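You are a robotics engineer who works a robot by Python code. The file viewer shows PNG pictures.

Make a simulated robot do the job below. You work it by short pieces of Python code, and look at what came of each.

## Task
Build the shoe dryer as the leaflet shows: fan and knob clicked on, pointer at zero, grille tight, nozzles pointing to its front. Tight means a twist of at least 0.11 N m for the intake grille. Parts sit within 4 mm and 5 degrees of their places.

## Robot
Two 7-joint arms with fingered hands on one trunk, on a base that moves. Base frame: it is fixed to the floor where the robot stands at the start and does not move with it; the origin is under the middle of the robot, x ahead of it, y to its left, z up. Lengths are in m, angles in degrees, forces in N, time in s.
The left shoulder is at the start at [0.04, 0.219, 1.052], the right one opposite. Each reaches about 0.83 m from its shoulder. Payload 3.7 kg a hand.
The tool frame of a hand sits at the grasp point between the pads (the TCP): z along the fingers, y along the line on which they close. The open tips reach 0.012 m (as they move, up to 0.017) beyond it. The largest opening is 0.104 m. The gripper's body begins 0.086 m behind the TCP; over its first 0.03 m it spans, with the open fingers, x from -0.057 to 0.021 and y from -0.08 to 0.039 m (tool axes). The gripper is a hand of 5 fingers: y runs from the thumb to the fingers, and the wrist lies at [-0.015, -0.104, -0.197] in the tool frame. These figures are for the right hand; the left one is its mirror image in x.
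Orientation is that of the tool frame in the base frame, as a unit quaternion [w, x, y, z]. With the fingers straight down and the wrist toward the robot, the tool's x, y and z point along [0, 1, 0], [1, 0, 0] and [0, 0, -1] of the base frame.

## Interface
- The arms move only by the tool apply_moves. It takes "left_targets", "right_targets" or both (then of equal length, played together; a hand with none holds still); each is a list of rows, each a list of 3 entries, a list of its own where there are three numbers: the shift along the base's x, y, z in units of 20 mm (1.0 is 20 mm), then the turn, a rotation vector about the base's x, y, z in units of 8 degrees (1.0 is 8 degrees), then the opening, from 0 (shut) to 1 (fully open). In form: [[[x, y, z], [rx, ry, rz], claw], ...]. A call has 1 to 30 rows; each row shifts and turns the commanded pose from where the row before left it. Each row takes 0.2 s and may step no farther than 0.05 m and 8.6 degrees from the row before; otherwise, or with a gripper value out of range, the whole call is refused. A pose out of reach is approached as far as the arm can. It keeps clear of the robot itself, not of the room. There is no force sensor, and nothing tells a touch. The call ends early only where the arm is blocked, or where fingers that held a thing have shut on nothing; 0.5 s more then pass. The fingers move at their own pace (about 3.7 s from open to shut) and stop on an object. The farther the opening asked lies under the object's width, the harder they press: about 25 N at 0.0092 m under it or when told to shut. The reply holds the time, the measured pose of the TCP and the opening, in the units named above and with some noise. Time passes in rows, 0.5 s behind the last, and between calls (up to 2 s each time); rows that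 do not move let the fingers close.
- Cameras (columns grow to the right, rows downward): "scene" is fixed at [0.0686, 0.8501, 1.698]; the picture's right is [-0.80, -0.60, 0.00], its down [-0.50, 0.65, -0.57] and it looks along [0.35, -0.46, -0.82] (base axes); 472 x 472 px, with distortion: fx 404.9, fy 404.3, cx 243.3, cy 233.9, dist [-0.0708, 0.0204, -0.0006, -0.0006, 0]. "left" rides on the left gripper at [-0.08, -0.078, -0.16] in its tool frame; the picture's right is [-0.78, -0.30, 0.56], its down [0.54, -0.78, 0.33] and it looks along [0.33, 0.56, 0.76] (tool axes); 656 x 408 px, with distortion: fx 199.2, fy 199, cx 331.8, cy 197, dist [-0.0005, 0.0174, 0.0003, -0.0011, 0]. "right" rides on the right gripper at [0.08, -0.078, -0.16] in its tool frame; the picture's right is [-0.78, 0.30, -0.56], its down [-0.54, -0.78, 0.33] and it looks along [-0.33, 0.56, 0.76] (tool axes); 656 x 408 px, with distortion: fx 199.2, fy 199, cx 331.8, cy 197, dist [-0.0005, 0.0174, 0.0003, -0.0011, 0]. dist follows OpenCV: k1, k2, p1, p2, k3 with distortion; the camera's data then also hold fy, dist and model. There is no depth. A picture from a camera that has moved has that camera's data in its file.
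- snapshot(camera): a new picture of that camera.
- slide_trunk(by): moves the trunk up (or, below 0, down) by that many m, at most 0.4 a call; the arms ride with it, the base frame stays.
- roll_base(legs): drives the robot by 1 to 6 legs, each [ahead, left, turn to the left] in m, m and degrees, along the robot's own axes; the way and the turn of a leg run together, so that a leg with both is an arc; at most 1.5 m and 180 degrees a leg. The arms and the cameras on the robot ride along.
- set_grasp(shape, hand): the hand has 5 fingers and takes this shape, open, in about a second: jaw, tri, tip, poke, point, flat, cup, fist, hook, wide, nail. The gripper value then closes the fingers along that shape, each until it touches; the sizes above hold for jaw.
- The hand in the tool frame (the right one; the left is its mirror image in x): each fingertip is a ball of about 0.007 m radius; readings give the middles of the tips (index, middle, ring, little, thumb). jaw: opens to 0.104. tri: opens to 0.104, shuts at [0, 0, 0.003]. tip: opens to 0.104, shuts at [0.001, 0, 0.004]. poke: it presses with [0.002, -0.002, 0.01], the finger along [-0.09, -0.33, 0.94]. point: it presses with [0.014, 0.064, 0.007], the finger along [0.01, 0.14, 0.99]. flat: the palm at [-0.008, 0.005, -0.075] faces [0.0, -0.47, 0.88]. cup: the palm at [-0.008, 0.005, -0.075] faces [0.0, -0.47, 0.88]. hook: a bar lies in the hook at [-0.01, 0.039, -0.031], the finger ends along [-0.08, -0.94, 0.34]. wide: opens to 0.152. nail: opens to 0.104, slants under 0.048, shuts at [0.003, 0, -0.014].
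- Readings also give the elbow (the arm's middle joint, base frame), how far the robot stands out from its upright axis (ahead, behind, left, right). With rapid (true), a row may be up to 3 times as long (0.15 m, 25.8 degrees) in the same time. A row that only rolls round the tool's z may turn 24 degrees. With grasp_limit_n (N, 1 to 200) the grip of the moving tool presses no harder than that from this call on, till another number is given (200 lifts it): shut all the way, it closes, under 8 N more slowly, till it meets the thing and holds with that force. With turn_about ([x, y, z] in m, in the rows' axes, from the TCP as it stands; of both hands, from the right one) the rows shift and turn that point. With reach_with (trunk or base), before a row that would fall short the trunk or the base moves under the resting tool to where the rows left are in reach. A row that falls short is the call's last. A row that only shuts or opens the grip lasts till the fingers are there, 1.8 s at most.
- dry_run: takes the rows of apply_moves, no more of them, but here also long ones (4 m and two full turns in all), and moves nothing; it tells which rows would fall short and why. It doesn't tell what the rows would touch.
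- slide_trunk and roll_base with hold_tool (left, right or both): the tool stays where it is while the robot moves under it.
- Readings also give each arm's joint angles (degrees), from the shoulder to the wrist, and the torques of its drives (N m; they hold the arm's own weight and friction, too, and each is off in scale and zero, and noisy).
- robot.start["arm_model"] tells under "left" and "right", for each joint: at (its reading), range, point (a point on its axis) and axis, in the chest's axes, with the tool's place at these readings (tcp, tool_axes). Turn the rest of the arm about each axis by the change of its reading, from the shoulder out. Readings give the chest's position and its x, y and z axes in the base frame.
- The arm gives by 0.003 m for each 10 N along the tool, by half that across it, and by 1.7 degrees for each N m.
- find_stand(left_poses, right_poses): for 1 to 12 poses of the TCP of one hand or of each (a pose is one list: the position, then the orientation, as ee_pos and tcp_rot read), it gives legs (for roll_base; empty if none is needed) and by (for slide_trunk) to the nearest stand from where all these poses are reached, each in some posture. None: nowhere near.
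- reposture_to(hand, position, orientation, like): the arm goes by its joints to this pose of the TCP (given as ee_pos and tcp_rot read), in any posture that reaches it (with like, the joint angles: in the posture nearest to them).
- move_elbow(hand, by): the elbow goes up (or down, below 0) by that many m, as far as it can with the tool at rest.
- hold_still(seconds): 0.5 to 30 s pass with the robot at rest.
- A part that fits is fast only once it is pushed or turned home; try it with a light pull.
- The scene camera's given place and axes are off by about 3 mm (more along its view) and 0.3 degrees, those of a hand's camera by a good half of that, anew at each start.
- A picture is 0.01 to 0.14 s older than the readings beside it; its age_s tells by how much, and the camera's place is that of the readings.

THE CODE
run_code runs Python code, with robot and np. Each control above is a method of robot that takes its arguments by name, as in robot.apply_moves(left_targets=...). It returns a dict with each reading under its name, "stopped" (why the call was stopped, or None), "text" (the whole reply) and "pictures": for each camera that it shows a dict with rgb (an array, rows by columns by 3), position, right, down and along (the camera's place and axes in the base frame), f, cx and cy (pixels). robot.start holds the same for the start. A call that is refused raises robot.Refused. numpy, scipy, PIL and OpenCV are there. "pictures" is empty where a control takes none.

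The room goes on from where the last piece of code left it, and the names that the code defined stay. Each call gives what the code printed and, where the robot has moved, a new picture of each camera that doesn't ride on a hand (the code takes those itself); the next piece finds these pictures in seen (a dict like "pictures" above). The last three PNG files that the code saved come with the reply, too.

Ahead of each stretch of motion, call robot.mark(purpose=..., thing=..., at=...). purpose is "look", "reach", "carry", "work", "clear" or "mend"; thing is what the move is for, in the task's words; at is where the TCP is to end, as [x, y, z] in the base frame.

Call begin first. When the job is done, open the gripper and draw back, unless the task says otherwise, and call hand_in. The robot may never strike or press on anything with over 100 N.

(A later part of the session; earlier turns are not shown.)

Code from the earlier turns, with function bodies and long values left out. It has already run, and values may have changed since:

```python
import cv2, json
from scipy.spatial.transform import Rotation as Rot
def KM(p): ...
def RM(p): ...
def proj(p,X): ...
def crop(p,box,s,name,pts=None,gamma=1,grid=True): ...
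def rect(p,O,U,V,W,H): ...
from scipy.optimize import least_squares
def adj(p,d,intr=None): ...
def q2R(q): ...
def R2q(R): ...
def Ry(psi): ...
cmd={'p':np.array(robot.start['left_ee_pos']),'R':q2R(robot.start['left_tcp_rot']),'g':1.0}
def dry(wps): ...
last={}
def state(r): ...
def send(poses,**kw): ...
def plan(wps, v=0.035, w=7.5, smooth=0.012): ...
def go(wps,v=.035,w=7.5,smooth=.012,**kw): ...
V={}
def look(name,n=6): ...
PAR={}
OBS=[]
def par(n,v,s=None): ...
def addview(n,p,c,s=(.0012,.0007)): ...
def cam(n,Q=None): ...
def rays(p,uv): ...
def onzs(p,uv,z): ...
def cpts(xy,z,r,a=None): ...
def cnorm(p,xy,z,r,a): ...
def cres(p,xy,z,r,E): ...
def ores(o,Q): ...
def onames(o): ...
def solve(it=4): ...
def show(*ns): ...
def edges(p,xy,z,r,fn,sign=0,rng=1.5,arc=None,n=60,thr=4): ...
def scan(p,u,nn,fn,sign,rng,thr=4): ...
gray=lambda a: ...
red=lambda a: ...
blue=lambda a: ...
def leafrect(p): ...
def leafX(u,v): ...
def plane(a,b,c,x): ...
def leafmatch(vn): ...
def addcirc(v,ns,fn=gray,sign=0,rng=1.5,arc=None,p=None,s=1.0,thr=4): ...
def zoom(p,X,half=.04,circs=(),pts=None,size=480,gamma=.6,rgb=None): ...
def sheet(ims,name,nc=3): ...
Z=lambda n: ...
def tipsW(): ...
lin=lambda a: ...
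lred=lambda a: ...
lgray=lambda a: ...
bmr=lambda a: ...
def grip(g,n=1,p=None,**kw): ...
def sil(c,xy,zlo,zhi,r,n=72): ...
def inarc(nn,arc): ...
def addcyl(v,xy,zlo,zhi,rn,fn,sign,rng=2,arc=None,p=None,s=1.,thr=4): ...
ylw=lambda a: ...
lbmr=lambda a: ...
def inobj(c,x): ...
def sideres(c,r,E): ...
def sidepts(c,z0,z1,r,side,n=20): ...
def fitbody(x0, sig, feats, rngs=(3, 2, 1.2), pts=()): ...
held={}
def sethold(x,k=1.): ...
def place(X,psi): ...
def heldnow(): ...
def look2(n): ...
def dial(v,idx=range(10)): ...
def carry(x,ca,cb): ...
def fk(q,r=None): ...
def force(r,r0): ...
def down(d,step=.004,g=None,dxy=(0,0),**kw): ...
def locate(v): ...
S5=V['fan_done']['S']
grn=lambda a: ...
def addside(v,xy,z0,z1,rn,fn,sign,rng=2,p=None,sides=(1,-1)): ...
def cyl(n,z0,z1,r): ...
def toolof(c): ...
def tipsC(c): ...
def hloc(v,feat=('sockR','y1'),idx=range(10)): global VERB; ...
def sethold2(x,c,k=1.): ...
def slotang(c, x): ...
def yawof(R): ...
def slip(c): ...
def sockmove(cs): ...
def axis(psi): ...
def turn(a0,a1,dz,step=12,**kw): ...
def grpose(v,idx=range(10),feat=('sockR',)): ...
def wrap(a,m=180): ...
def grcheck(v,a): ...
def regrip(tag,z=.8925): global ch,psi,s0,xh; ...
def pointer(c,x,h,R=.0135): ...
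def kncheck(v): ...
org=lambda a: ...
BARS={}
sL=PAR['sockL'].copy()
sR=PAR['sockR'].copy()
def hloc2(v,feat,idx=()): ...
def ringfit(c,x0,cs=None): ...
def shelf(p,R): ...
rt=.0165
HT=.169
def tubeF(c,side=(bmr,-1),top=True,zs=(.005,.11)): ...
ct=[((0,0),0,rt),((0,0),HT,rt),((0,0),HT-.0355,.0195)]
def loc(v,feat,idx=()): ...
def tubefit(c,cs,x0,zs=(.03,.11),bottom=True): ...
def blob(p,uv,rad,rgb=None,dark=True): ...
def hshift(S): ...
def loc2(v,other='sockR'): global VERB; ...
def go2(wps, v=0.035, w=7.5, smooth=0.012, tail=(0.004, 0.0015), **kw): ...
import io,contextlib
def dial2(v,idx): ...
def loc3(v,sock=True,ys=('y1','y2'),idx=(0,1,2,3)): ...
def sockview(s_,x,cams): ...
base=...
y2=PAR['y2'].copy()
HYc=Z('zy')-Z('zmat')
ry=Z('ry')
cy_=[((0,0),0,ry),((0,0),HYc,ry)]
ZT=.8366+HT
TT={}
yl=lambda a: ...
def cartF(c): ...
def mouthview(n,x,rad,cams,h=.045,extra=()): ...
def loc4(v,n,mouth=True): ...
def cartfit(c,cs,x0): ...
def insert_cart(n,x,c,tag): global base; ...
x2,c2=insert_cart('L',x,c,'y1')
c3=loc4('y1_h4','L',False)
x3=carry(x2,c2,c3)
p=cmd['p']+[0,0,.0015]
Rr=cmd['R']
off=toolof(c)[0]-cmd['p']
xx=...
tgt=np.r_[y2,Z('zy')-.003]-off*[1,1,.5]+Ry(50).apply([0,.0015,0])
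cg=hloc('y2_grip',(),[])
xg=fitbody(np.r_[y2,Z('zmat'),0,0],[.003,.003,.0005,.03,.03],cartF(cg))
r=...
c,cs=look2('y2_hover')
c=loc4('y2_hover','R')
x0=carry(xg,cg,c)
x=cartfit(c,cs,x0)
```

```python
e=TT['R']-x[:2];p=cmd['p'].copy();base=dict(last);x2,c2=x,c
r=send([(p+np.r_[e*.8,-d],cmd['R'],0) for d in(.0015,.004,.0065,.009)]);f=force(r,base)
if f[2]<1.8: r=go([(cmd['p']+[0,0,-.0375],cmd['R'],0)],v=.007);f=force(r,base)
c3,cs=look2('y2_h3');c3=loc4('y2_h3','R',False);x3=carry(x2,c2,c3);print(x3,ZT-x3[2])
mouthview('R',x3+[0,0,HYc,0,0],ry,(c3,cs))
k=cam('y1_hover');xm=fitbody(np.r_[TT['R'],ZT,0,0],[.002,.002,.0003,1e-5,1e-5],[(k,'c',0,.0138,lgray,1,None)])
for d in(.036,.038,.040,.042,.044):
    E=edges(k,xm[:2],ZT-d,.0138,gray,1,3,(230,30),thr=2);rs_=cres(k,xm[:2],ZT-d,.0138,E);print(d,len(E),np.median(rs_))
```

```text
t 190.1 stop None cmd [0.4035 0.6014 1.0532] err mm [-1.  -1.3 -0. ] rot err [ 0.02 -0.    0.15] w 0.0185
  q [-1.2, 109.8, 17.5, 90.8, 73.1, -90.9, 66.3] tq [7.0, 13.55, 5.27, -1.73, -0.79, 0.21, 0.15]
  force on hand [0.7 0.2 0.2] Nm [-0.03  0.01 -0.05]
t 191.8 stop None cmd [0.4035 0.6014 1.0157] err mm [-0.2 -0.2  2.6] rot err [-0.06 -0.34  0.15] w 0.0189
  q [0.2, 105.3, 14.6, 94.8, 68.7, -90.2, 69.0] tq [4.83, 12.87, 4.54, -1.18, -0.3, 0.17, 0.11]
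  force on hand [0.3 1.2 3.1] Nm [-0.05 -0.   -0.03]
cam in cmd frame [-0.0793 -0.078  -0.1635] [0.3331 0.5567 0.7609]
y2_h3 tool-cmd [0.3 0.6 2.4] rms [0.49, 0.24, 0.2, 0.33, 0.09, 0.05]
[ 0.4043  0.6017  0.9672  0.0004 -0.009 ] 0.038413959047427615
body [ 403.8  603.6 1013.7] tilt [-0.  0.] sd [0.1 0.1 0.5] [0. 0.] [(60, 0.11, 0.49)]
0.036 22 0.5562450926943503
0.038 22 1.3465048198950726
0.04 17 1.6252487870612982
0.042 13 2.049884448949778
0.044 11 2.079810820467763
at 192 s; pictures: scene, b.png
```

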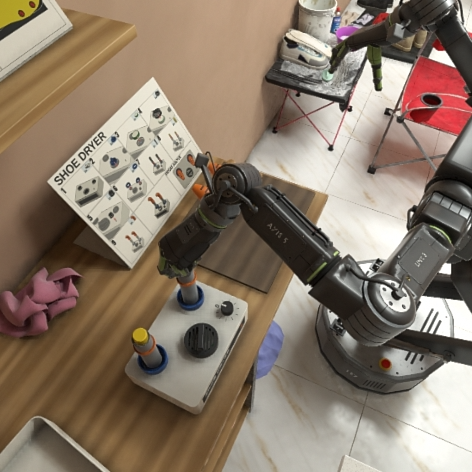

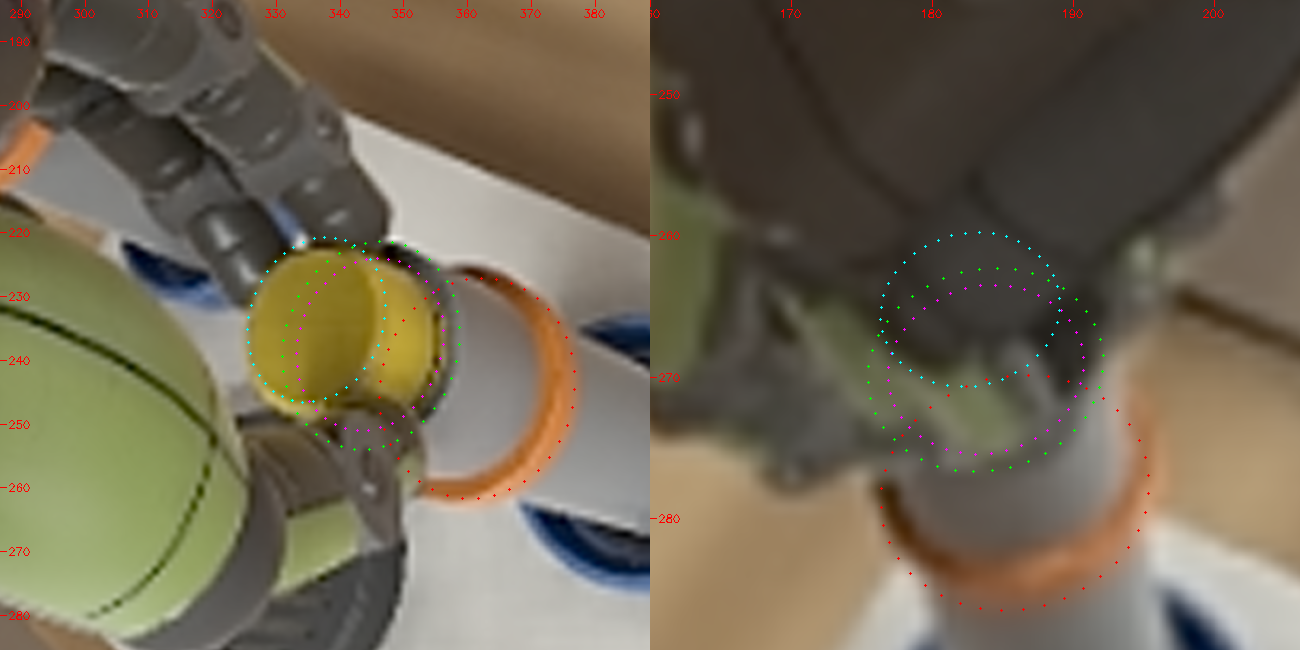

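```python
AN=np.linspace(0,2*np.pi,40,endpoint=False)
def secs(M): return [np.c_[cx+a*np.cos(AN)*np.cos(t),b*np.sin(AN),cz-a*np.cos(AN)*np.sin(t)] for cx,cz,t,a,b in M]
def nR(q): return Rot.from_rotvec([q[3],q[4],0])*Rot.from_euler('z',q[5])
def hulls(c,M,q):
    S_=np.vstack(secs(M));U=proj(c,nR(q).apply(S_)+q[:3]).reshape(len(M),-1,2);out=[]
    for i in range(len(M)-1):
        P_=np.vstack(U[i:i+2]);h=P_[cv2.convexHull(P_.astype(np.float32),returnPoints=False)[:,0]];t=np.roll(h,-1,0)-h;l=np.linalg.norm(t,axis=1);k=l>1e-3;h,t,l=h[k],t[k],l[k]
        n=np.c_[t[:,1],-t[:,0]]/l[:,None];n*=np.sign(np.sum(n*(h-h.mean(0)),1))[:,None];out.append((h,t,l,n))
    return out
def sdist(H_,E): return np.min([(E@n.T-np.sum(n*h,1)).max(1) for h,t,l,n in H_],0)
def outline(H_,step):
    U=[];N=[]
    for h,t,l,n in H_:
        s_=np.r_[0,np.cumsum(l)];ss=np.arange(0,s_[-1],step);i=np.searchsorted(s_,ss,'right')-1;U.append(h[i]+t[i]*((ss-s_[i])/l[i])[:,None]);N.append(n[i])
    U=np.vstack(U);N=np.vstack(N);k=sdist(H_,U)>-.05;return U[k],N[k]
org2=lambda a:(a[...,0]-.5*(a[...,1]+a[...,2]))-.12*a.sum(-1)
def nedges(c,M,q,g,keep=None):
    H_=hulls(c,M,q);per=sum(h[2].sum() for h in H_);U,N=outline(H_,per/330);k=(U[:,0]>3)&(U[:,1]>3)&(U[:,0]<c['rgb'].shape[1]-4)&(U[:,1]<c['rgb'].shape[0]-4)
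    if keep is not None: k&=keep(U)
    return scan(c,U[k],N[k],org2,-1,g,4)
M=np.array([[0,0,0,.0205,.0205],[0,.031,0,.0207,.0207],[.001,.06,.25,.0215,.021],[.02,.09,.8,.019,.021],[.05,.108,1.15,.012,.014],[.062,.111,1.3,.007,.008]])
NQ={n:np.r_[PAR[n]+[0,.001],Z('zmat'),0,0,np.radians(12)] for n in('n1','n2')}
for v in('t2_pre','t1_pre'): pass
cS=cam('S');cS['rgb']=S5['rgb']
NV=[(cam(v),n) for v,ns in[('L0','12'),('R0','12'),('L1','12'),('L2','12'),('fil_pre','2'),('gr_pre','1'),('kn_pre','12'),('kn_hover','1'),('rA_pre','12'),('rA_grip','12'),('rB_pre','2'),('rB_grip','2'),('y1_pre','1'),('y1_grip','1'),('y2_pre','1')] for n in['n'+k for k in ns]]+[(cS,'n1'),(cS,'n2')]
M0=M.copy();SM=np.array([[1e-7,1e-7,1e-7,.001,.001],[1e-7,.001,1e-7,.001,.001]]+[[.004,.004,.2,.003,.003]]*4);Q0={n:NQ[n].copy() for n in NQ};SQ=np.array([.002,.002,1e-7,1e-7,1e-7,.03])
def unpack(y): return M0+y[:30].reshape(6,5)*SM,{'n1':Q0['n1']+y[30:36]*SQ,'n2':Q0['n2']+y[36:]*SQ}
y=np.zeros(42)
for g in(6,4,2.5,1.5):
    M,NQ=unpack(y);Es=[nedges(k,M,NQ[n],g) for k,n in NV]
    def rs(y):
        M,Q=unpack(y);return np.concatenate([y]+[sdist(hulls(k,M,Q[n]),E)/.7 for (k,n),E in zip(NV,Es)])
    s_=least_squares(rs,y,loss='cauchy',diff_step=None,max_nfev=8);y=s_.x;print(s_.cost,len(s_.fun),np.median(abs(s_.fun))*.7)
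M,NQ=unpack(y);print(M*[1000,1000,57.3,1000,1000]);print({n:NQ[n]*[1000,1000,1000,57.3,57.3,57.3] for n in NQ})
def nview(c,q,size=480,half=.085,pts=None):
    X=q[:3]+nR(q).apply([.015,0,.06]);cc_=proj(c,X)[0];e=np.abs(proj(c,cpts(X[:2],X[2],half))-cc_).max();s_=size/(2*e)
    a=zoom(c,X,half,size=size,gamma=.7,pts=pts);U,N=outline(hulls(c,M,q),8/s_)
    for u in U: cv2.circle(a,tuple(int(round(v)) for v in (u-cc_)*s_+size/2),1,(0,255,255),-1)
    return a
sheet([nview(NV[i][0],NQ[NV[i][1]]) for i in(5,7,9,13,19,22)],'a.png')
```

```text
848.2916761472381 3394 0.3438298807981486
771.7667848058012 3389 0.3064390487674089
565.4865301422863 3339 0.2872298057160947
483.46798495198044 3350 0.26733191637400466
[[ -0.      -0.      -0.      20.8528  20.2646]
 [  0.      55.7821  -0.      20.1356  20.1569]
 [  8.847   75.8629  30.1335  20.8107  20.7271]
 [ 27.6877  93.5009  52.2547  21.0317  20.5294]
 [ 51.6655 105.6045  64.9008  14.4537  13.9552]
 [ 64.3039 109.5698  69.8233   8.568    8.7116]]
{'n1': array([527.6925, 359.204 , 811.5245,  -0.    ,   0.    ,  12.2348]), 'n2': array([545.1872, 276.1856, 811.5245,  -0.    ,  -0.    ,  11.8464])}
at 192 s; pictures: a.png
```

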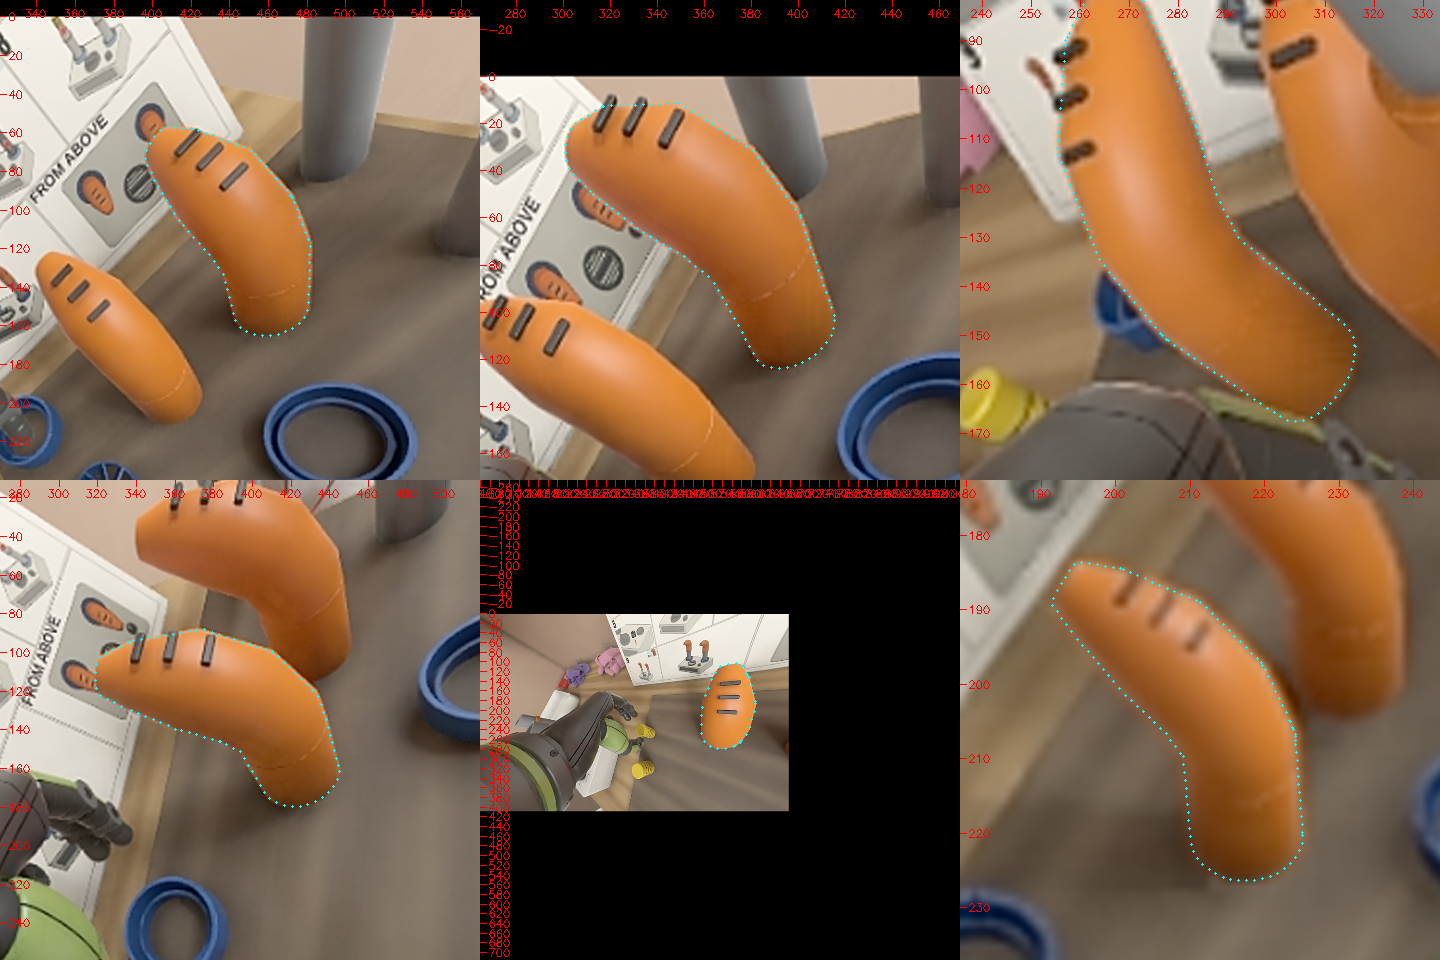

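```python
def ngrasp(q,th,g=(.022,0,.0885)):
    R=nR(q)*Ry(-90)*Rot.from_euler('y',th,degrees=True);return q[:3]+nR(q).apply(g)-R.apply([0,-.0012,.0035]),R
def qq(xy,z,yaw): return np.r_[xy,z,0,0,np.radians(yaw)]
def npath(n,t,th):
    q=NQ[n];p,R=ngrasp(q,th)
    return [(p+[0,0,.12],R),(p,R),(p+[0,0,.12],R),ngrasp(qq((.5,.42),1.03,60),th),ngrasp(qq((.45,.54),1.05,125),th),ngrasp(qq(TT[t],1.05,192),th),ngrasp(qq(TT[t],ZT-.03,192),th)]
for th in(0,15,25):
    for n,t in(('n1','L'),('n2','R')):
        wp=[((*sR,1.07),Ry(65)),((.48,.47,1.06),Ry(-5))]+npath(n,t,th)
        print(th,n,t,np.min([np.array(shelf(*a))[:,0] for a in wp],0),dry(wp)['text'].split('\n')[0])
```

```text
0 n1 L [0.073 0.072 0.105] every row is in reach
0 n2 R [0.073 0.071 0.105] every row is in reach
15 n1 L [0.051 0.066 0.116] left hand would fall short: row 8, 9 (row 8: the arm is stretched; short by 0.03 m and 9.0 degrees; another posture of the arm reaches the last pose; with reach_with the robot looks for a place from which the rows are in reach)
15 n2 R [0.05  0.065 0.116] every row is in reach
25 n1 L [0.036 0.07  0.124] left hand would fall short: row 8, 9 (row 8: the arm is stretched; short by 0.049 m and 15.0 degrees; the last pose is in reach with the trunk moved by 0.1 m; with reach_with the robot looks for a place from which the rows are in reach)
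25 n2 R [0.035 0.068 0.124] every row is in reach
at 192 s; pictures: scene
```

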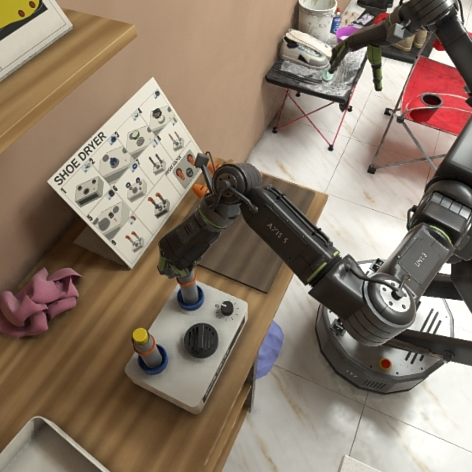

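```python
def ngrasp(q,th,g=(.024,0,.090)):
    ax=np.array([np.cos(np.radians(40)),0,np.sin(np.radians(40))])
    R=nR(q)*Rot.from_rotvec(ax*th[1],degrees=True)*Ry(-90)*Rot.from_euler('y',th[0],degrees=True);return q[:3]+nR(q).apply(g)-R.apply([0,-.0012,.0035]),R
SP=np.vstack([a*(1-k)+b*k for a,b in zip(secs(M)[:-1],secs(M)[1:]) for k in np.linspace(0,1,8)]+[np.array([[x_,y_,z_+.001] for x_,_,z_ in BARS['n1'] for y_ in(-.008,0,.008)])])
for th in[(15,-10),(20,-10),(20,-20),(25,-20),(25,-30),(30,-30)]:
    p,R=ngrasp(NQ['n1'],th);T_=R.inv().apply(nR(NQ['n1']).apply(SP)+NQ['n1'][:3]-p);k=(T_[:,0]>.017)&(T_[:,0]<.045)
    pL,RL_=ngrasp(qq(TT['L'],1.04,192),th);wr=pL+RL_.apply([.015,-.104,-.197])
    out=[]
    for n,t in(('n1','L'),('n2','R')):
        wp=[((*sR,1.07),Ry(65)),((.48,.47,1.06),Ry(-5))]+npath(n,t,th);out.append(dry(wp)['text'].split('\n')[0][:130])
    print(th,'top under ring finger',round(T_[k,2].min(),4),'reach',round(np.linalg.norm(wr-[.04,.219,1.052]),3),wr,out)
```

```text
(15, -10) top under ring finger -0.0215 reach 0.601 [0.3984 0.6253 1.3118] ['every row is in reach', 'every row is in reach']
(20, -10) top under ring finger -0.0195 reach 0.611 [0.4153 0.6275 1.3077] ['every row is in reach', 'every row is in reach']
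(20, -20) top under ring finger -0.0203 reach 0.577 [0.4047 0.5985 1.2881] ['left hand would fall short: row 4 (row 4: joint 1, 5 at its end (1 is at the shoulder); short by 0.007 m and 0.0 degrees; another ', 'left hand would fall short: row 4 (row 4: joint 1, 5 at its end (1 is at the shoulder); short by 0.006 m and 0.0 degrees; another ']
(25, -20) top under ring finger -0.0181 reach 0.586 [0.4212 0.5997 1.2824] ['every row is in reach', 'every row is in reach']
(25, -30) top under ring finger -0.0185 reach 0.551 [0.4069 0.5737 1.2592] ['left hand would fall short: row 4, 5 (row 4: joint 1, 5 at its end (1 is at the shoulder); short by 0.111 m and 0.0 degrees; anoth', 'left hand would fall short: row 4, 5 (row 4: joint 1, 5 at its end (1 is at the shoulder); short by 0.108 m and 0.0 degrees; anoth']
(30, -30) top under ring finger -0.0162 reach 0.559 [0.4228 0.5745 1.2518] ['left hand would fall short: row 4, 5 (row 4: joint 1, 5 at its end (1 is at the shoulder); short by 0.101 m and 1.0 degrees; anoth', 'left hand would fall short: row 4, 5 (row 4: joint 1, 5 at its end (1 is at the shoulder); short by 0.101 m and 1.0 degrees; anoth']
at 192 s; pictures: scene
```

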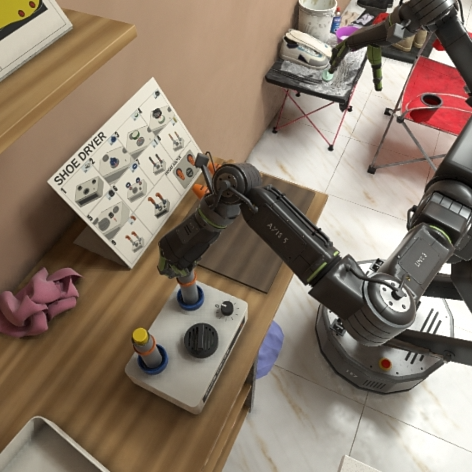

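```python
TH=(23,-16);p,R=ngrasp(NQ['n1'],TH);zt_=R.apply([0,0,1])
print(p,[p+R.apply(o) for o in([.015,-.104,-.197],[-.08,-.078,-.16])])
app=[((*cmd['p'][:2],1.07),Ry(65),.5),((.48,.47,1.06),Ry(-10),.57),(p-zt_*.11,R,.57),(p-zt_*.045,R,.57)]
wp=[a[:2] for a in app]+[(p,R),(p+[0,0,.09],R),ngrasp(qq((.46,.42),1.0,60),TH),ngrasp(qq((.41,.52),1.05,125),TH),ngrasp(qq(TT['L'],1.048,192),TH),ngrasp(qq(TT['L'],ZT-.03,192),TH)]
d=dry(wp);print(np.min([np.array(shelf(*a))[:,0] for a in wp],0));assert 'every row' in d['text'],d['text']
robot.mark(purpose='clear',thing='cartridge',at=[float(sR[0]),float(sR[1]),1.07])
p_=cmd['p']+[0,0,.0015];Rr=cmd['R']
r=send([(p_,Rr,.38),(p_,Rr,.38)])
robot.mark(purpose='reach',thing='nozzle',at=[float(v) for v in p])
r=go(app,w=8)
c,cs=look2('n1_pre');print(r['left_fingertips'])
crop(c,(0,0,656,408),2,'a.png',gamma=.8,pts=proj(c,tipsC(c)))
sheet([nview(k,NQ['n1'],650,pts=tipsC(c)) for k in(c,cs)],'b.png',2)
```

```text
[0.5497 0.3637 0.9049] [array([0.4786, 0.5025, 1.0647]), array([0.4083, 0.4595, 0.9992])]
[0.079 0.101 0.155]
t 192.6 stop None cmd [0.4035 0.6014 1.0172] err mm [ 0.  -1.6 -0.7] rot err [-0.09  0.02  0.15] w 0.0328
  q [0.3, 105.1, 14.4, 94.8, 68.7, -90.3, 68.9] tq [6.57, 14.37, 5.51, -0.87, -0.74, 0.24, 0.19]
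t 198.1 stop None cmd [0.5311 0.3718 0.945 ] err mm [-0.5 -0.9 -0.2] rot err [-0.17 -0.07  0.04] w 0.0592
  q [-56.6, 113.7, 51.1, 74.1, 156.5, -64.8, -105.2] tq [11.35, 7.06, 5.92, -1.88, 0.88, 0.29, 0.12]
cam in cmd frame [-0.0786 -0.0786 -0.1589] [0.3372 0.5568 0.7591]
[[-0.0094, 0.0368, 0.0037], [0.008, 0.0359, 0.0045], [0.0249, -0.0069, -0.055], [0.0368, -0.0078, -0.0616], [-0.0011, -0.0379, 0.0025]]
at 198 s; pictures: scene, a.png, b.png
```

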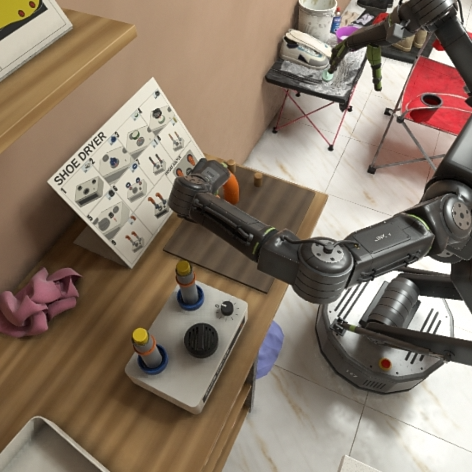

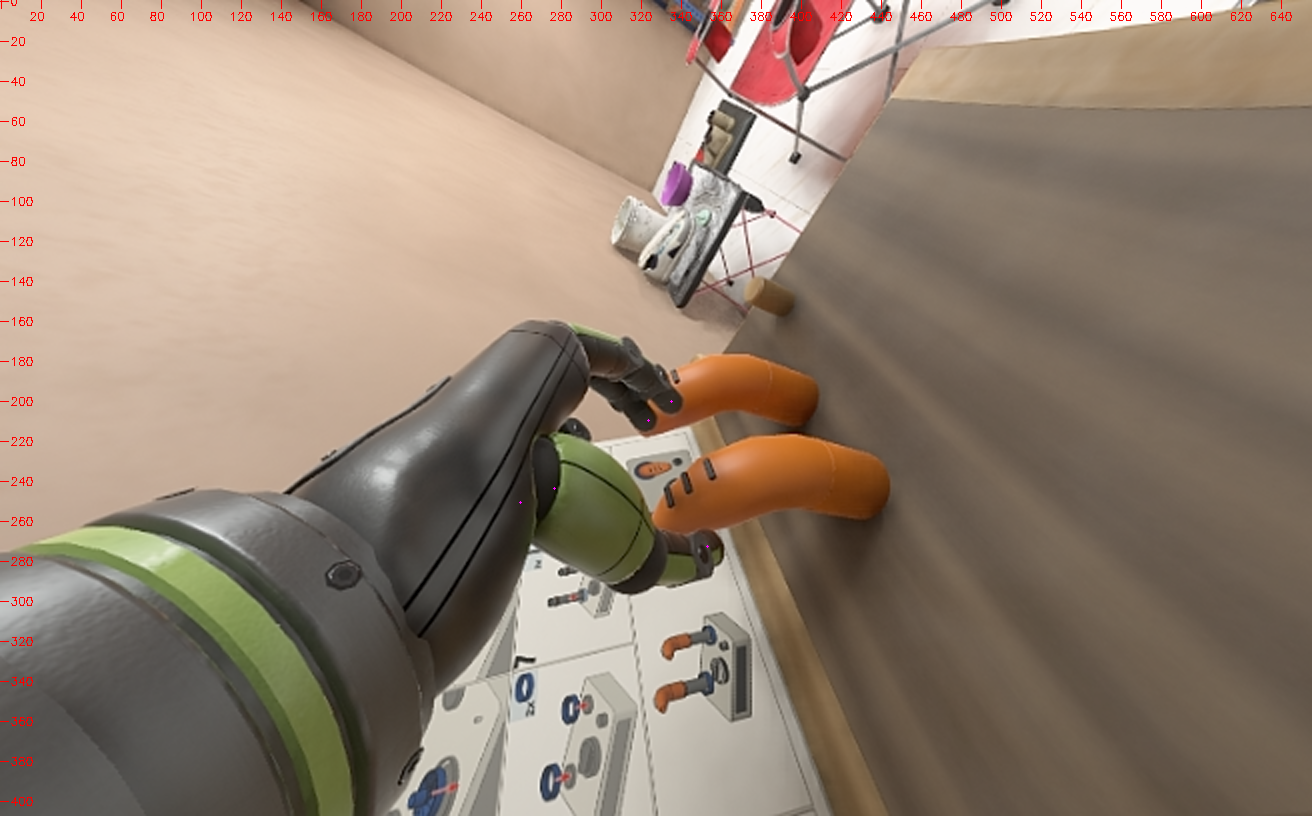

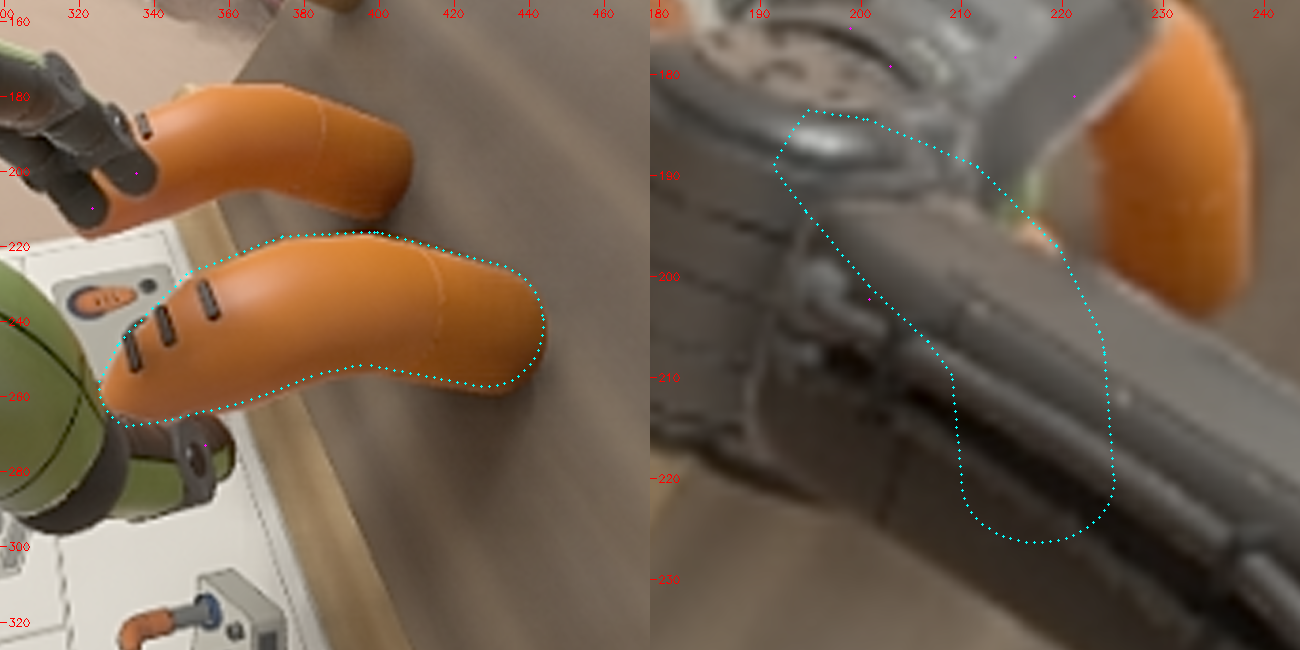

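```python
def nfit(cams,q0,sig=(.003,.003,.003,.05,.05,.05),rngs=(4,2.5,1.5),keeps=None):
    sig=np.array(sig);q=q0.copy();keeps=keeps or [None]*len(cams)
    for g in rngs:
        Es=[nedges(k,M,q,g*(1 if k['f']<300 else .7),kp) for k,kp in zip(cams,keeps)]
        s_=least_squares(lambda y:np.concatenate([y]+[sdist(hulls(k,M,q0+y*sig),E)/.6 for k,E in zip(cams,Es)]),(q-q0)/sig,loss='cauchy');q=q0+s_.x*sig
    sd=np.sqrt(np.diag(np.linalg.inv(s_.jac.T@s_.jac)))*sig;K_=[1000]*3+[57.3]*3
    print('nozzle',np.round(q*K_,1),'sd',np.round(sd*K_,1),[(len(E),round(float(np.median(abs(sdist(hulls(k,M,q),E)))),2)) for k,E in zip(cams,Es)]);return q
q=nfit([c],NQ['n1'],(.002,.002,.001,.003,.003,.003));off=toolof(c)[0]-cmd['p'];print(off,q[:3]-NQ['n1'][:3])
p,R=ngrasp(np.r_[(q[:3]+NQ['n1'][:3])/2,NQ['n1'][3:]],TH);base=dict(last)
r=go([(p-off,R,.53)],v=.012);f=force(r,base)
ca,cs=look2('n1_at');qa=nfit([ca],q,(.002,.002,.001,.03,.03,.03))
if f[2]<2:
    r=grip(0,1,grasp_limit_n=14);print(r['left_fingertips'])
cg,cs=look2('n1_grip');qg=nfit([cg],qa,(.002,.002,.001,.05,.05,.08))
sheet([nview(ca,qa,650),nview(cg,qg,650,pts=tipsC(cg))],'b.png',2)
```

```text
nozzle [528.6 360.7 809.2  -0.    0.    8.3] sd [0.3 0.3 0.5 0.2 0.2 0.5] [(154, 0.24)]
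[ 0.0026  0.0001 -0.0008] [ 0.0009  0.0015 -0.0023]
t 199.6 stop None cmd [0.5476 0.3644 0.9045] err mm [-1.1  0.1 -0.7] rot err [-0.17  0.04  0.03] w 0.0556
  q [-63.8, 116.2, 52.0, 71.8, 159.8, -61.2, -110.5] tq [12.4, 6.29, 5.86, -1.43, 0.82, 0.21, 0.14]
  force on hand [ 0.9 -0.2 -0.4] Nm [-0.04  0.02 -0.03]
cam in cmd frame [-0.0804 -0.0779 -0.1592] [0.3375 0.5577 0.7584]
nozzle [526.7 360.  811.    0.2  -0.1  11.3] sd [0.4 0.3 0.5 0.4 0.6 0.9] [(130, 0.21)]
t 201.1 stop None cmd [0.5476 0.3644 0.9045] err mm [-1.3  0.2 -0.6] rot err [-0.17 -0.07  0.04] w 0.0364
  q [-63.8, 116.2, 51.9, 71.9, 159.8, -61.1, -110.5] tq [12.75, 5.4, 5.71, -1.56, 0.75, 0.18, 0.13]
[[-0.0085, 0.024, 0.0038], [0.0076, 0.0245, 0.0049], [0.0255, -0.0074, -0.0589], [0.0364, -0.007, -0.0657], [0.0, -0.0276, 0.0035]]
cam in cmd frame [-0.0805 -0.0779 -0.1594] [0.338  0.5572 0.7586]
nozzle [527.4 359.4 809.9  -1.1  -0.9   3.3] sd [0.5 0.4 0.7 0.5 0.8 1. ] [(118, 0.22)]
at 201 s; pictures: scene, b.png
```

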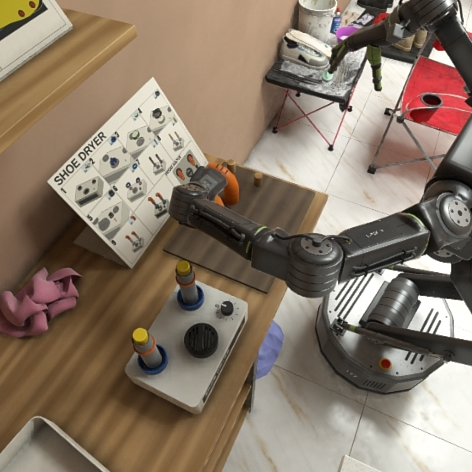

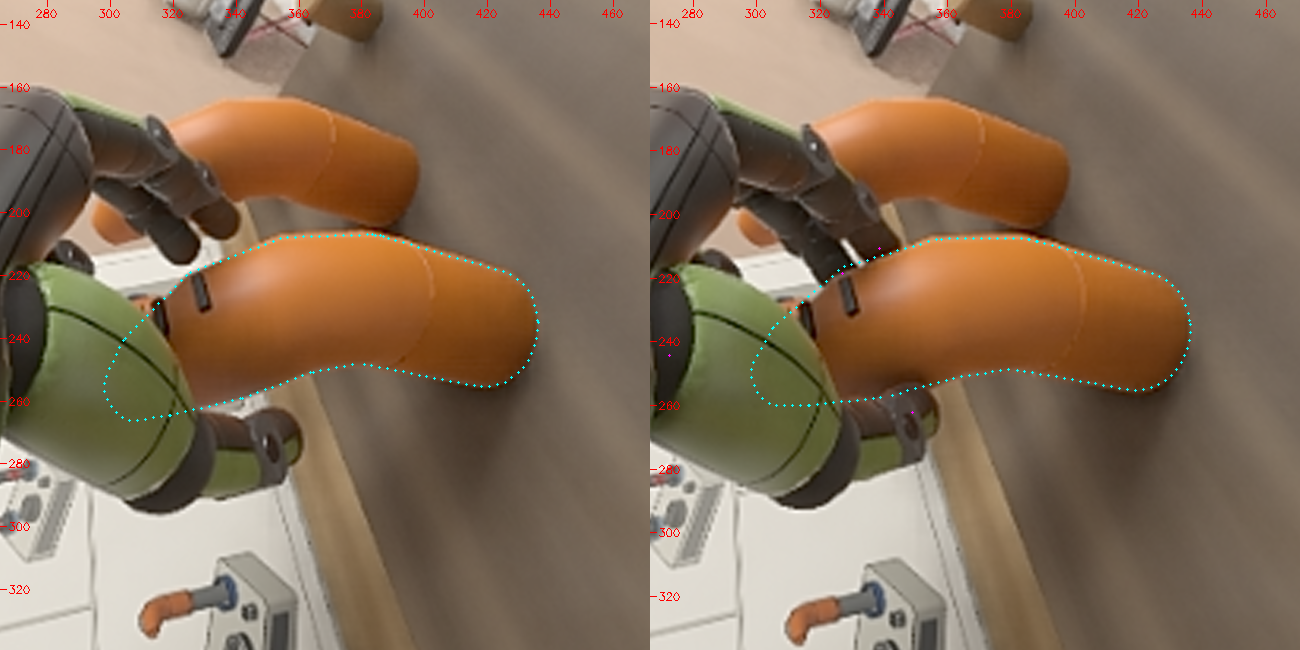

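```python
NH={}
def nhold(q): NH['p']=nR(q).inv().apply(cmd['p']-q[:3]);NH['R']=nR(q).inv()*cmd['R']
def nplace(q): return q[:3]+nR(q).apply(NH['p']),nR(q)*NH['R']
def R2q6(p,R):
    a=R.apply([0,0,1]);ax=np.cross([0,0,1],a);rv=ax/max(np.linalg.norm(ax),1e-12)*np.arccos(min(1,a[2]));x=(Rot.from_rotvec(rv).inv()*R).apply([1,0,0]);return np.r_[p,rv[:2],np.arctan2(x[1],x[0])%(2*np.pi)]
def ncarry(q,ca,cb):
    D_=Rot.from_matrix(RM(cb).T@RM(ca));return R2q6(cb['position']+D_.apply(q[:3]-ca['position']),D_*nR(q))
qg=nfit([cg],np.r_[qa[:2],Z('zmat'),0,0,np.radians(11)],(.002,.002,.0003,.02,.02,.004))
offg=toolof(cg)[0]-cmd['p'];nhold(np.r_[qg[:3]-offg,qg[3:]])
OF2=np.array([0,.001,-.0006])
tq=lambda xy,z,yaw:nplace(qq(np.array(xy)-OF2[:2],z-OF2[2],yaw))
wp=[(cmd['p']+[0,0,.09],cmd['R'],0),(*tq((.46,.42),1.0,60),0),(*tq((.41,.52),1.05,125),0),(*tq(TT['L'],1.05,190),0),(*tq(TT['L'],1.030,192),0)]
d=dry([a[:2] for a in wp]+[tq(TT['L'],.97,192)]);assert 'every row' in d['text'],d['text']
robot.mark(purpose='carry',thing='nozzle',at=[float(v) for v in tq(TT['L'],ZT-.03,192)[0]])
ps=plan(wp,v=.035,w=8.5);print(len(ps))
if len(ps)>30: r=go(wp[:1],v=.03);r=go(wp[1:],v=.035,w=8)
else: r=send(ps)
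c,cs=look2('n1_hover');print(r['left_fingertips'])
crop(c,(0,0,656,408),2,'a.png',gamma=.8)
q0=ncarry(qg,cg,c);print(q0)
sheet([nview(k,q0,650) for k in(c,cs)],'b.png',2)
```

```text
nozzle [526.5 360.3 811.4  -0.1  -0.   11. ] sd [0.3 0.3 0.3 0.3 0.6 0.2] [(118, 0.25)]
26
t 206.8 stop None cmd [0.349  0.7495 1.1229] err mm [ 0.3 -0.9 -1. ] rot err [ 0.09  0.   -0.02] w 0.0358
  q [-38.3, 128.2, 30.0, 36.4, 64.3, -97.6, 48.0] tq [10.99, 12.23, 1.56, -2.33, -1.05, 0.3, 0.24]
cam in cmd frame [-0.0803 -0.0785 -0.1599] [0.3339 0.5569 0.7606]
[[-0.0085, 0.024, 0.0038], [0.008, 0.0236, 0.0039], [0.0251, -0.0042, -0.0647], [0.037, -0.0061, -0.07], [-0.0009, -0.0265, 0.0023]]
[ 0.3707  0.7528  1.0296 -0.0043 -0.0012  3.3474]
at 207 s; pictures: scene, a.png, b.png
```

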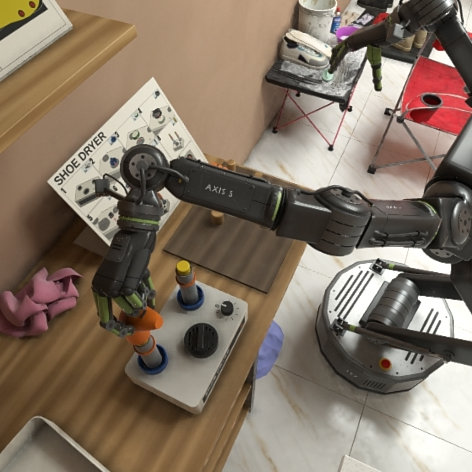

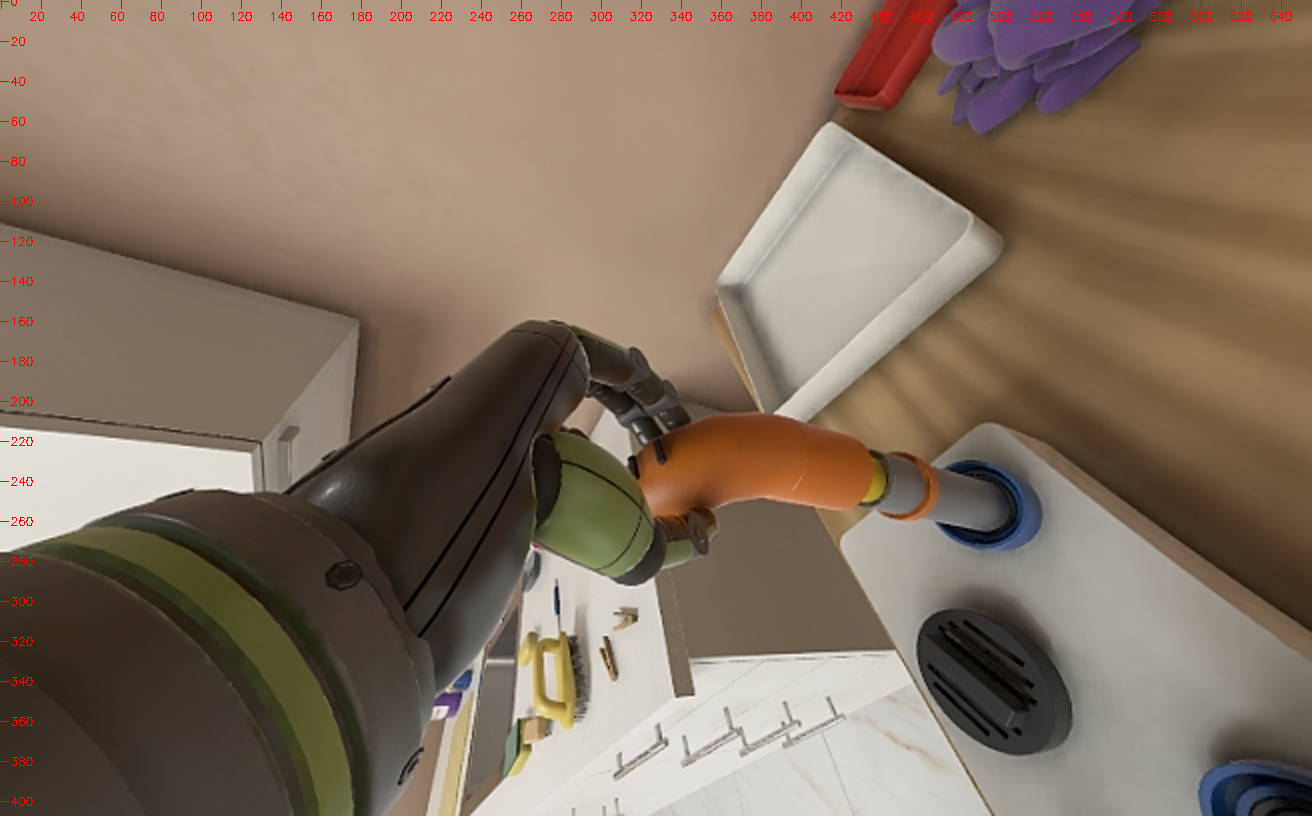

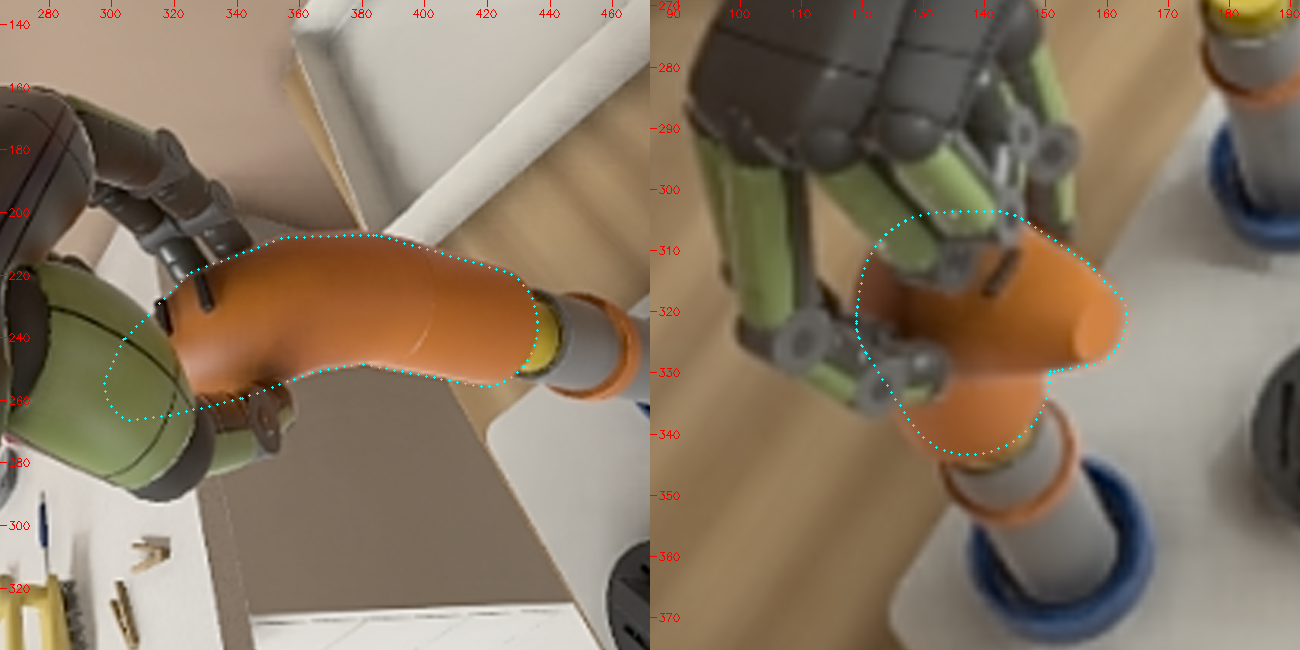

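```python
def loc5(v,n):
    with contextlib.redirect_stdout(io.StringIO()):
        for g in(3,1.5,1.2):
            addcirc(v,('T%s_'%n,'zC','rC'),org,-1,g,(-70,50))
            addcirc(v,('gril','zg1','rgr'),lgray,1,g,(150,300))
            if n=='R':
                addcyl(v,'kn2','zk0','zk1','rknob',lgray,1,g,(130,50))
                if g<3: dial2(v,(0,1,2,3))
            c=locate(v)
    print(v,'tool-cmd',np.round((toolof(c)[0]-V[v]['cp'])*1000,1),'rms',[round(float(np.sqrt(np.mean((ores(o,PAR)*o[4])**2))),2) for o in OBS if o[1]==v]);return c
def tubetop(c,cs,n):
    x=fitbody(np.r_[TT[n],ZT,0,0],[.002,.002,.0003,1e-5,1e-5],[(c,'near',-.0355,.0197,org2,-1,None),(cs,'near',-.0355,.0197,org2,-1,(-130,20)),(c,'side',(-.024,-.003),.0167,lgray,0,1),(c,'side',(-.024,-.003),.0167,lgray,0,-1)],rngs=(1.5,1.2));return x[:2]
def basefit(c,cs,q):
    return fitbody(q[:5],[.002,.002,.0005,.005,.005],[(c,'near',0,.0205,org2,-1,None),(cs,'near',0,.0205,org2,-1,(-130,20)),(c,'side',(.002,.04),.0204,org2,-1,1),(c,'side',(.002,.04),.0204,org2,-1,-1)],rngs=(1.5,1.2))
def nmeas(v,n,q0,ca):
    c=loc5(v,n);cs=cam('S');cs['rgb']=V[v]['S']['rgb'];q0=ncarry(q0,ca,c);ub=proj(cs,q0[:3])[0]
    q=nfit([c,cs],q0,(.002,.002,.001,.03,.03,.06),(3,2,1.5),keeps=[lambda U:(U[:,0]>358)|((U[:,1]<225)&(U[:,0]>330)),lambda U:(U[:,0]>ub[0]+10)|(U[:,1]>ub[1]+4)])
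    t=tubetop(c,cs,n);xb=basefit(c,cs,q);print('tube',(t-TT[n])*1000,'to tube',(t-q[:2])*1000,(t-xb[:2])*1000)
    sheet([nview(k,q,650,pts=np.r_[cpts(t,ZT,rt)[::2],cpts(t,ZT-.0355,.0197)[::2]]) for k in(c,cs)],'b.png',2);return c,cs,q,t,xb
c,cs,q,t,xb=nmeas('n1_hover','L',qg,cg)
nhold(q)
r=send([(*nplace(qq(t,ZT+z,192)),0) for z in(.020,.013,.007,.004,.003)])
look2('n1_h2');c2,cs,q2,t,xb=nmeas('n1_h2','L',q,c)
```

```text
n1_hover tool-cmd [-0.7  1.  -1.3] rms [0.41, 0.28]
nozzle [ 369.9  755.5 1027.2    0.3    0.8  193.3] sd [0.3 0.2 0.4 0.3 0.2 0.7] [(105, 0.28), (62, 0.28)]
body [ 371.   754.7 1005.7] tilt [-0.  0.] sd [0.1 0.1 0.2] [0. 0.] [(33, 0.07, 0.25), (30, -0.05, 0.23), (14, 0.36, 0.41), (13, 0.33, 0.58)]
body [ 370.   755.7 1027.2] tilt [0.4 0.6] sd [0.2 0.1 0.3] [0.3 0.3] [(32, -0.02, 0.31), (31, -0.12, 0.54), (19, -0.34, 0.41), (20, -0.21, 0.12)]
tube [0.1722 0.6253] to tube [ 1.1193 -0.7568] [ 1.0132 -0.9128]
t 207.9 stop None cmd [0.3487 0.7498 1.104 ] err mm [ 0.1 -1.2  0.1] rot err [-0.04 -0.02  0.02] w 0.0358
  q [-35.5, 124.9, 29.4, 43.2, 63.2, -97.5, 51.4] tq [9.24, 13.57, 2.73, -2.56, -0.89, 0.2, 0.22]
cam in cmd frame [-0.0803 -0.077  -0.1594] [0.3326 0.5553 0.7623]
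n1_h2 tool-cmd [-1.   1.5 -1.5] rms [0.48, 0.39]
nozzle [ 371.3  754.7 1009.8    0.2   -0.1  191.6] sd [0.3 0.2 0.4 0.3 0.2 0.7] [(102, 0.33), (55, 0.16)]
body [ 370.9  754.7 1005.7] tilt [ 0. -0.] sd [0.1 0.1 0.2] [0. 0.] [(33, 0.08, 0.28), (30, -0.06, 0.26), (7, 0.52, 0.3), (7, 0.61, 0.44)]
body [ 371.5  754.7 1010.1] tilt [ 0.2 -0.2] sd [0.1 0.1 0.2] [0.3 0.3] [(31, -0.05, 0.22), (26, -0.02, 0.48), (19, -0.39, 0.31), (20, -0.32, 0.16)]
tube [0.0555 0.6305] to tube [-0.454   0.0858] [-0.5995  0.046 ]
at 208 s; pictures: scene, b.png
```

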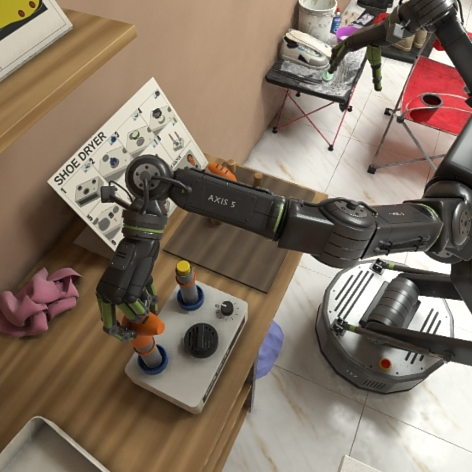

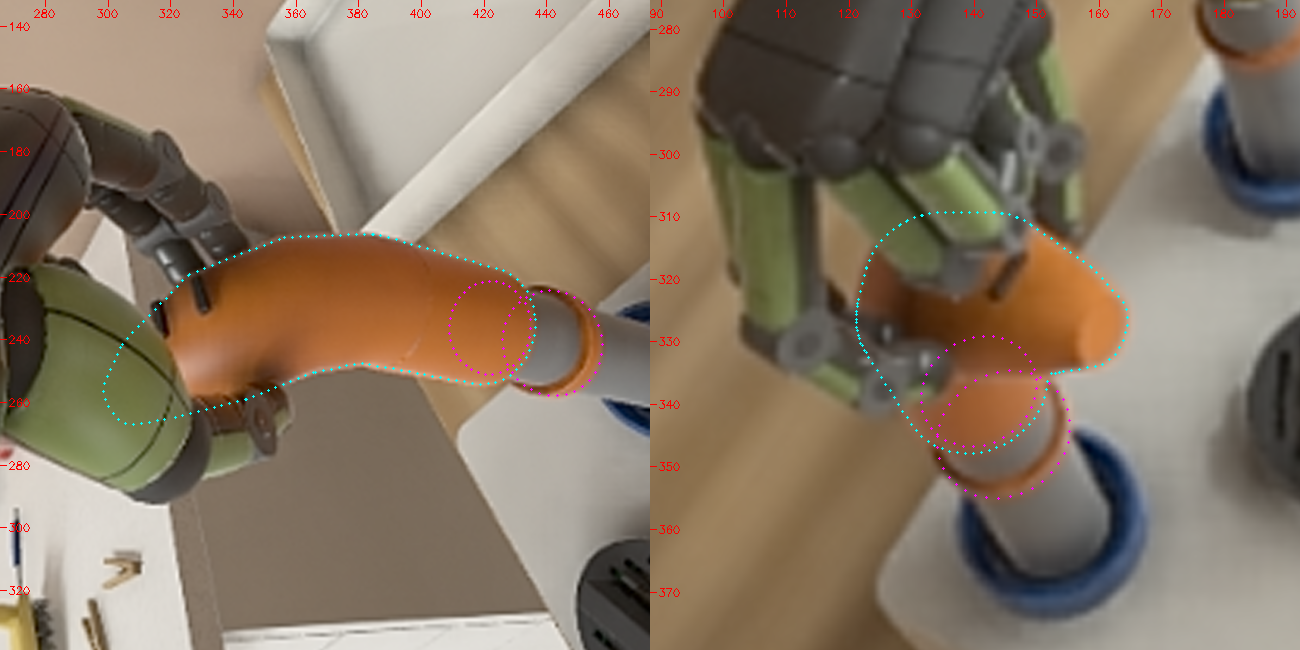

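```python
e=t-(q2[:2]+xb[:2])/2;p=cmd['p'].copy();base=dict(last)
r=send([(p+np.r_[e*.8,-d],cmd['R'],0) for d in(.002,.0045,.007,.009)]);f=force(r,base)
if f[2]<1.8: r=go([(cmd['p']+[0,0,-.025],cmd['R'],0)],v=.006);f=force(r,base)
look2('n1_h3');c3=loc5('n1_h3','L');cs=cam('S');cs['rgb']=V['n1_h3']['S']['rgb'];q0=ncarry(q2,c2,c3);print(q0,ZT-q0[2]);ub=proj(cs,q0[:3])[0]
q3=nfit([c3,cs],q0,(.002,.002,.001,.03,.03,.06),(3,2,1.5),keeps=[lambda U:((U[:,0]>358)|((U[:,1]<225)&(U[:,0]>330)))&(U[:,0]<420),lambda U:(U[:,0]>ub[0]+6)&(U[:,1]<ub[1]-3)])
sheet([nview(k,q3,650) for k in(c3,cs)],'b.png',2)
```

```text
t 209.0 stop None cmd [0.3483 0.7499 1.095 ] err mm [ 0.6 -0.3 -1.6] rot err [-0.04 -0.02  0.02] w 0.0358
  q [-35.6, 124.0, 29.2, 44.8, 62.9, -97.4, 52.8] tq [10.45, 12.64, 2.47, -2.29, -1.01, 0.17, 0.18]
  force on hand [ 0.7 -0.4  0. ] Nm [-0.01  0.01  0.06]
t 210.5 stop None cmd [0.3483 0.7499 1.07  ] err mm [-0.6 -0.5  2.3] rot err [ 0.29 -0.12 -0.07] w 0.0356
  q [-34.9, 121.3, 28.4, 49.7, 61.8, -97.4, 56.5] tq [8.12, 11.64, 2.84, -2.04, -0.46, 0.14, 0.14]
  force on hand [0.3 0.2 3. ] Nm [-0.   -0.02  0.09]
cam in cmd frame [-0.0793 -0.0765 -0.1625] [0.3353 0.5581 0.759 ]
n1_h3 tool-cmd [-0.2  1.2  1.2] rms [0.45, 0.31]
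[ 0.3715  0.7549  0.9785  0.0082 -0.0008  3.3446] 0.027116617969455747
nozzle [370.3 754.5 977.6  -0.4  -0.2 192.1] sd [0.8 0.7 0.7 0.6 0.5 0.9] [(76, 0.31), (26, 0.13)]
at 211 s; pictures: scene, b.png
```

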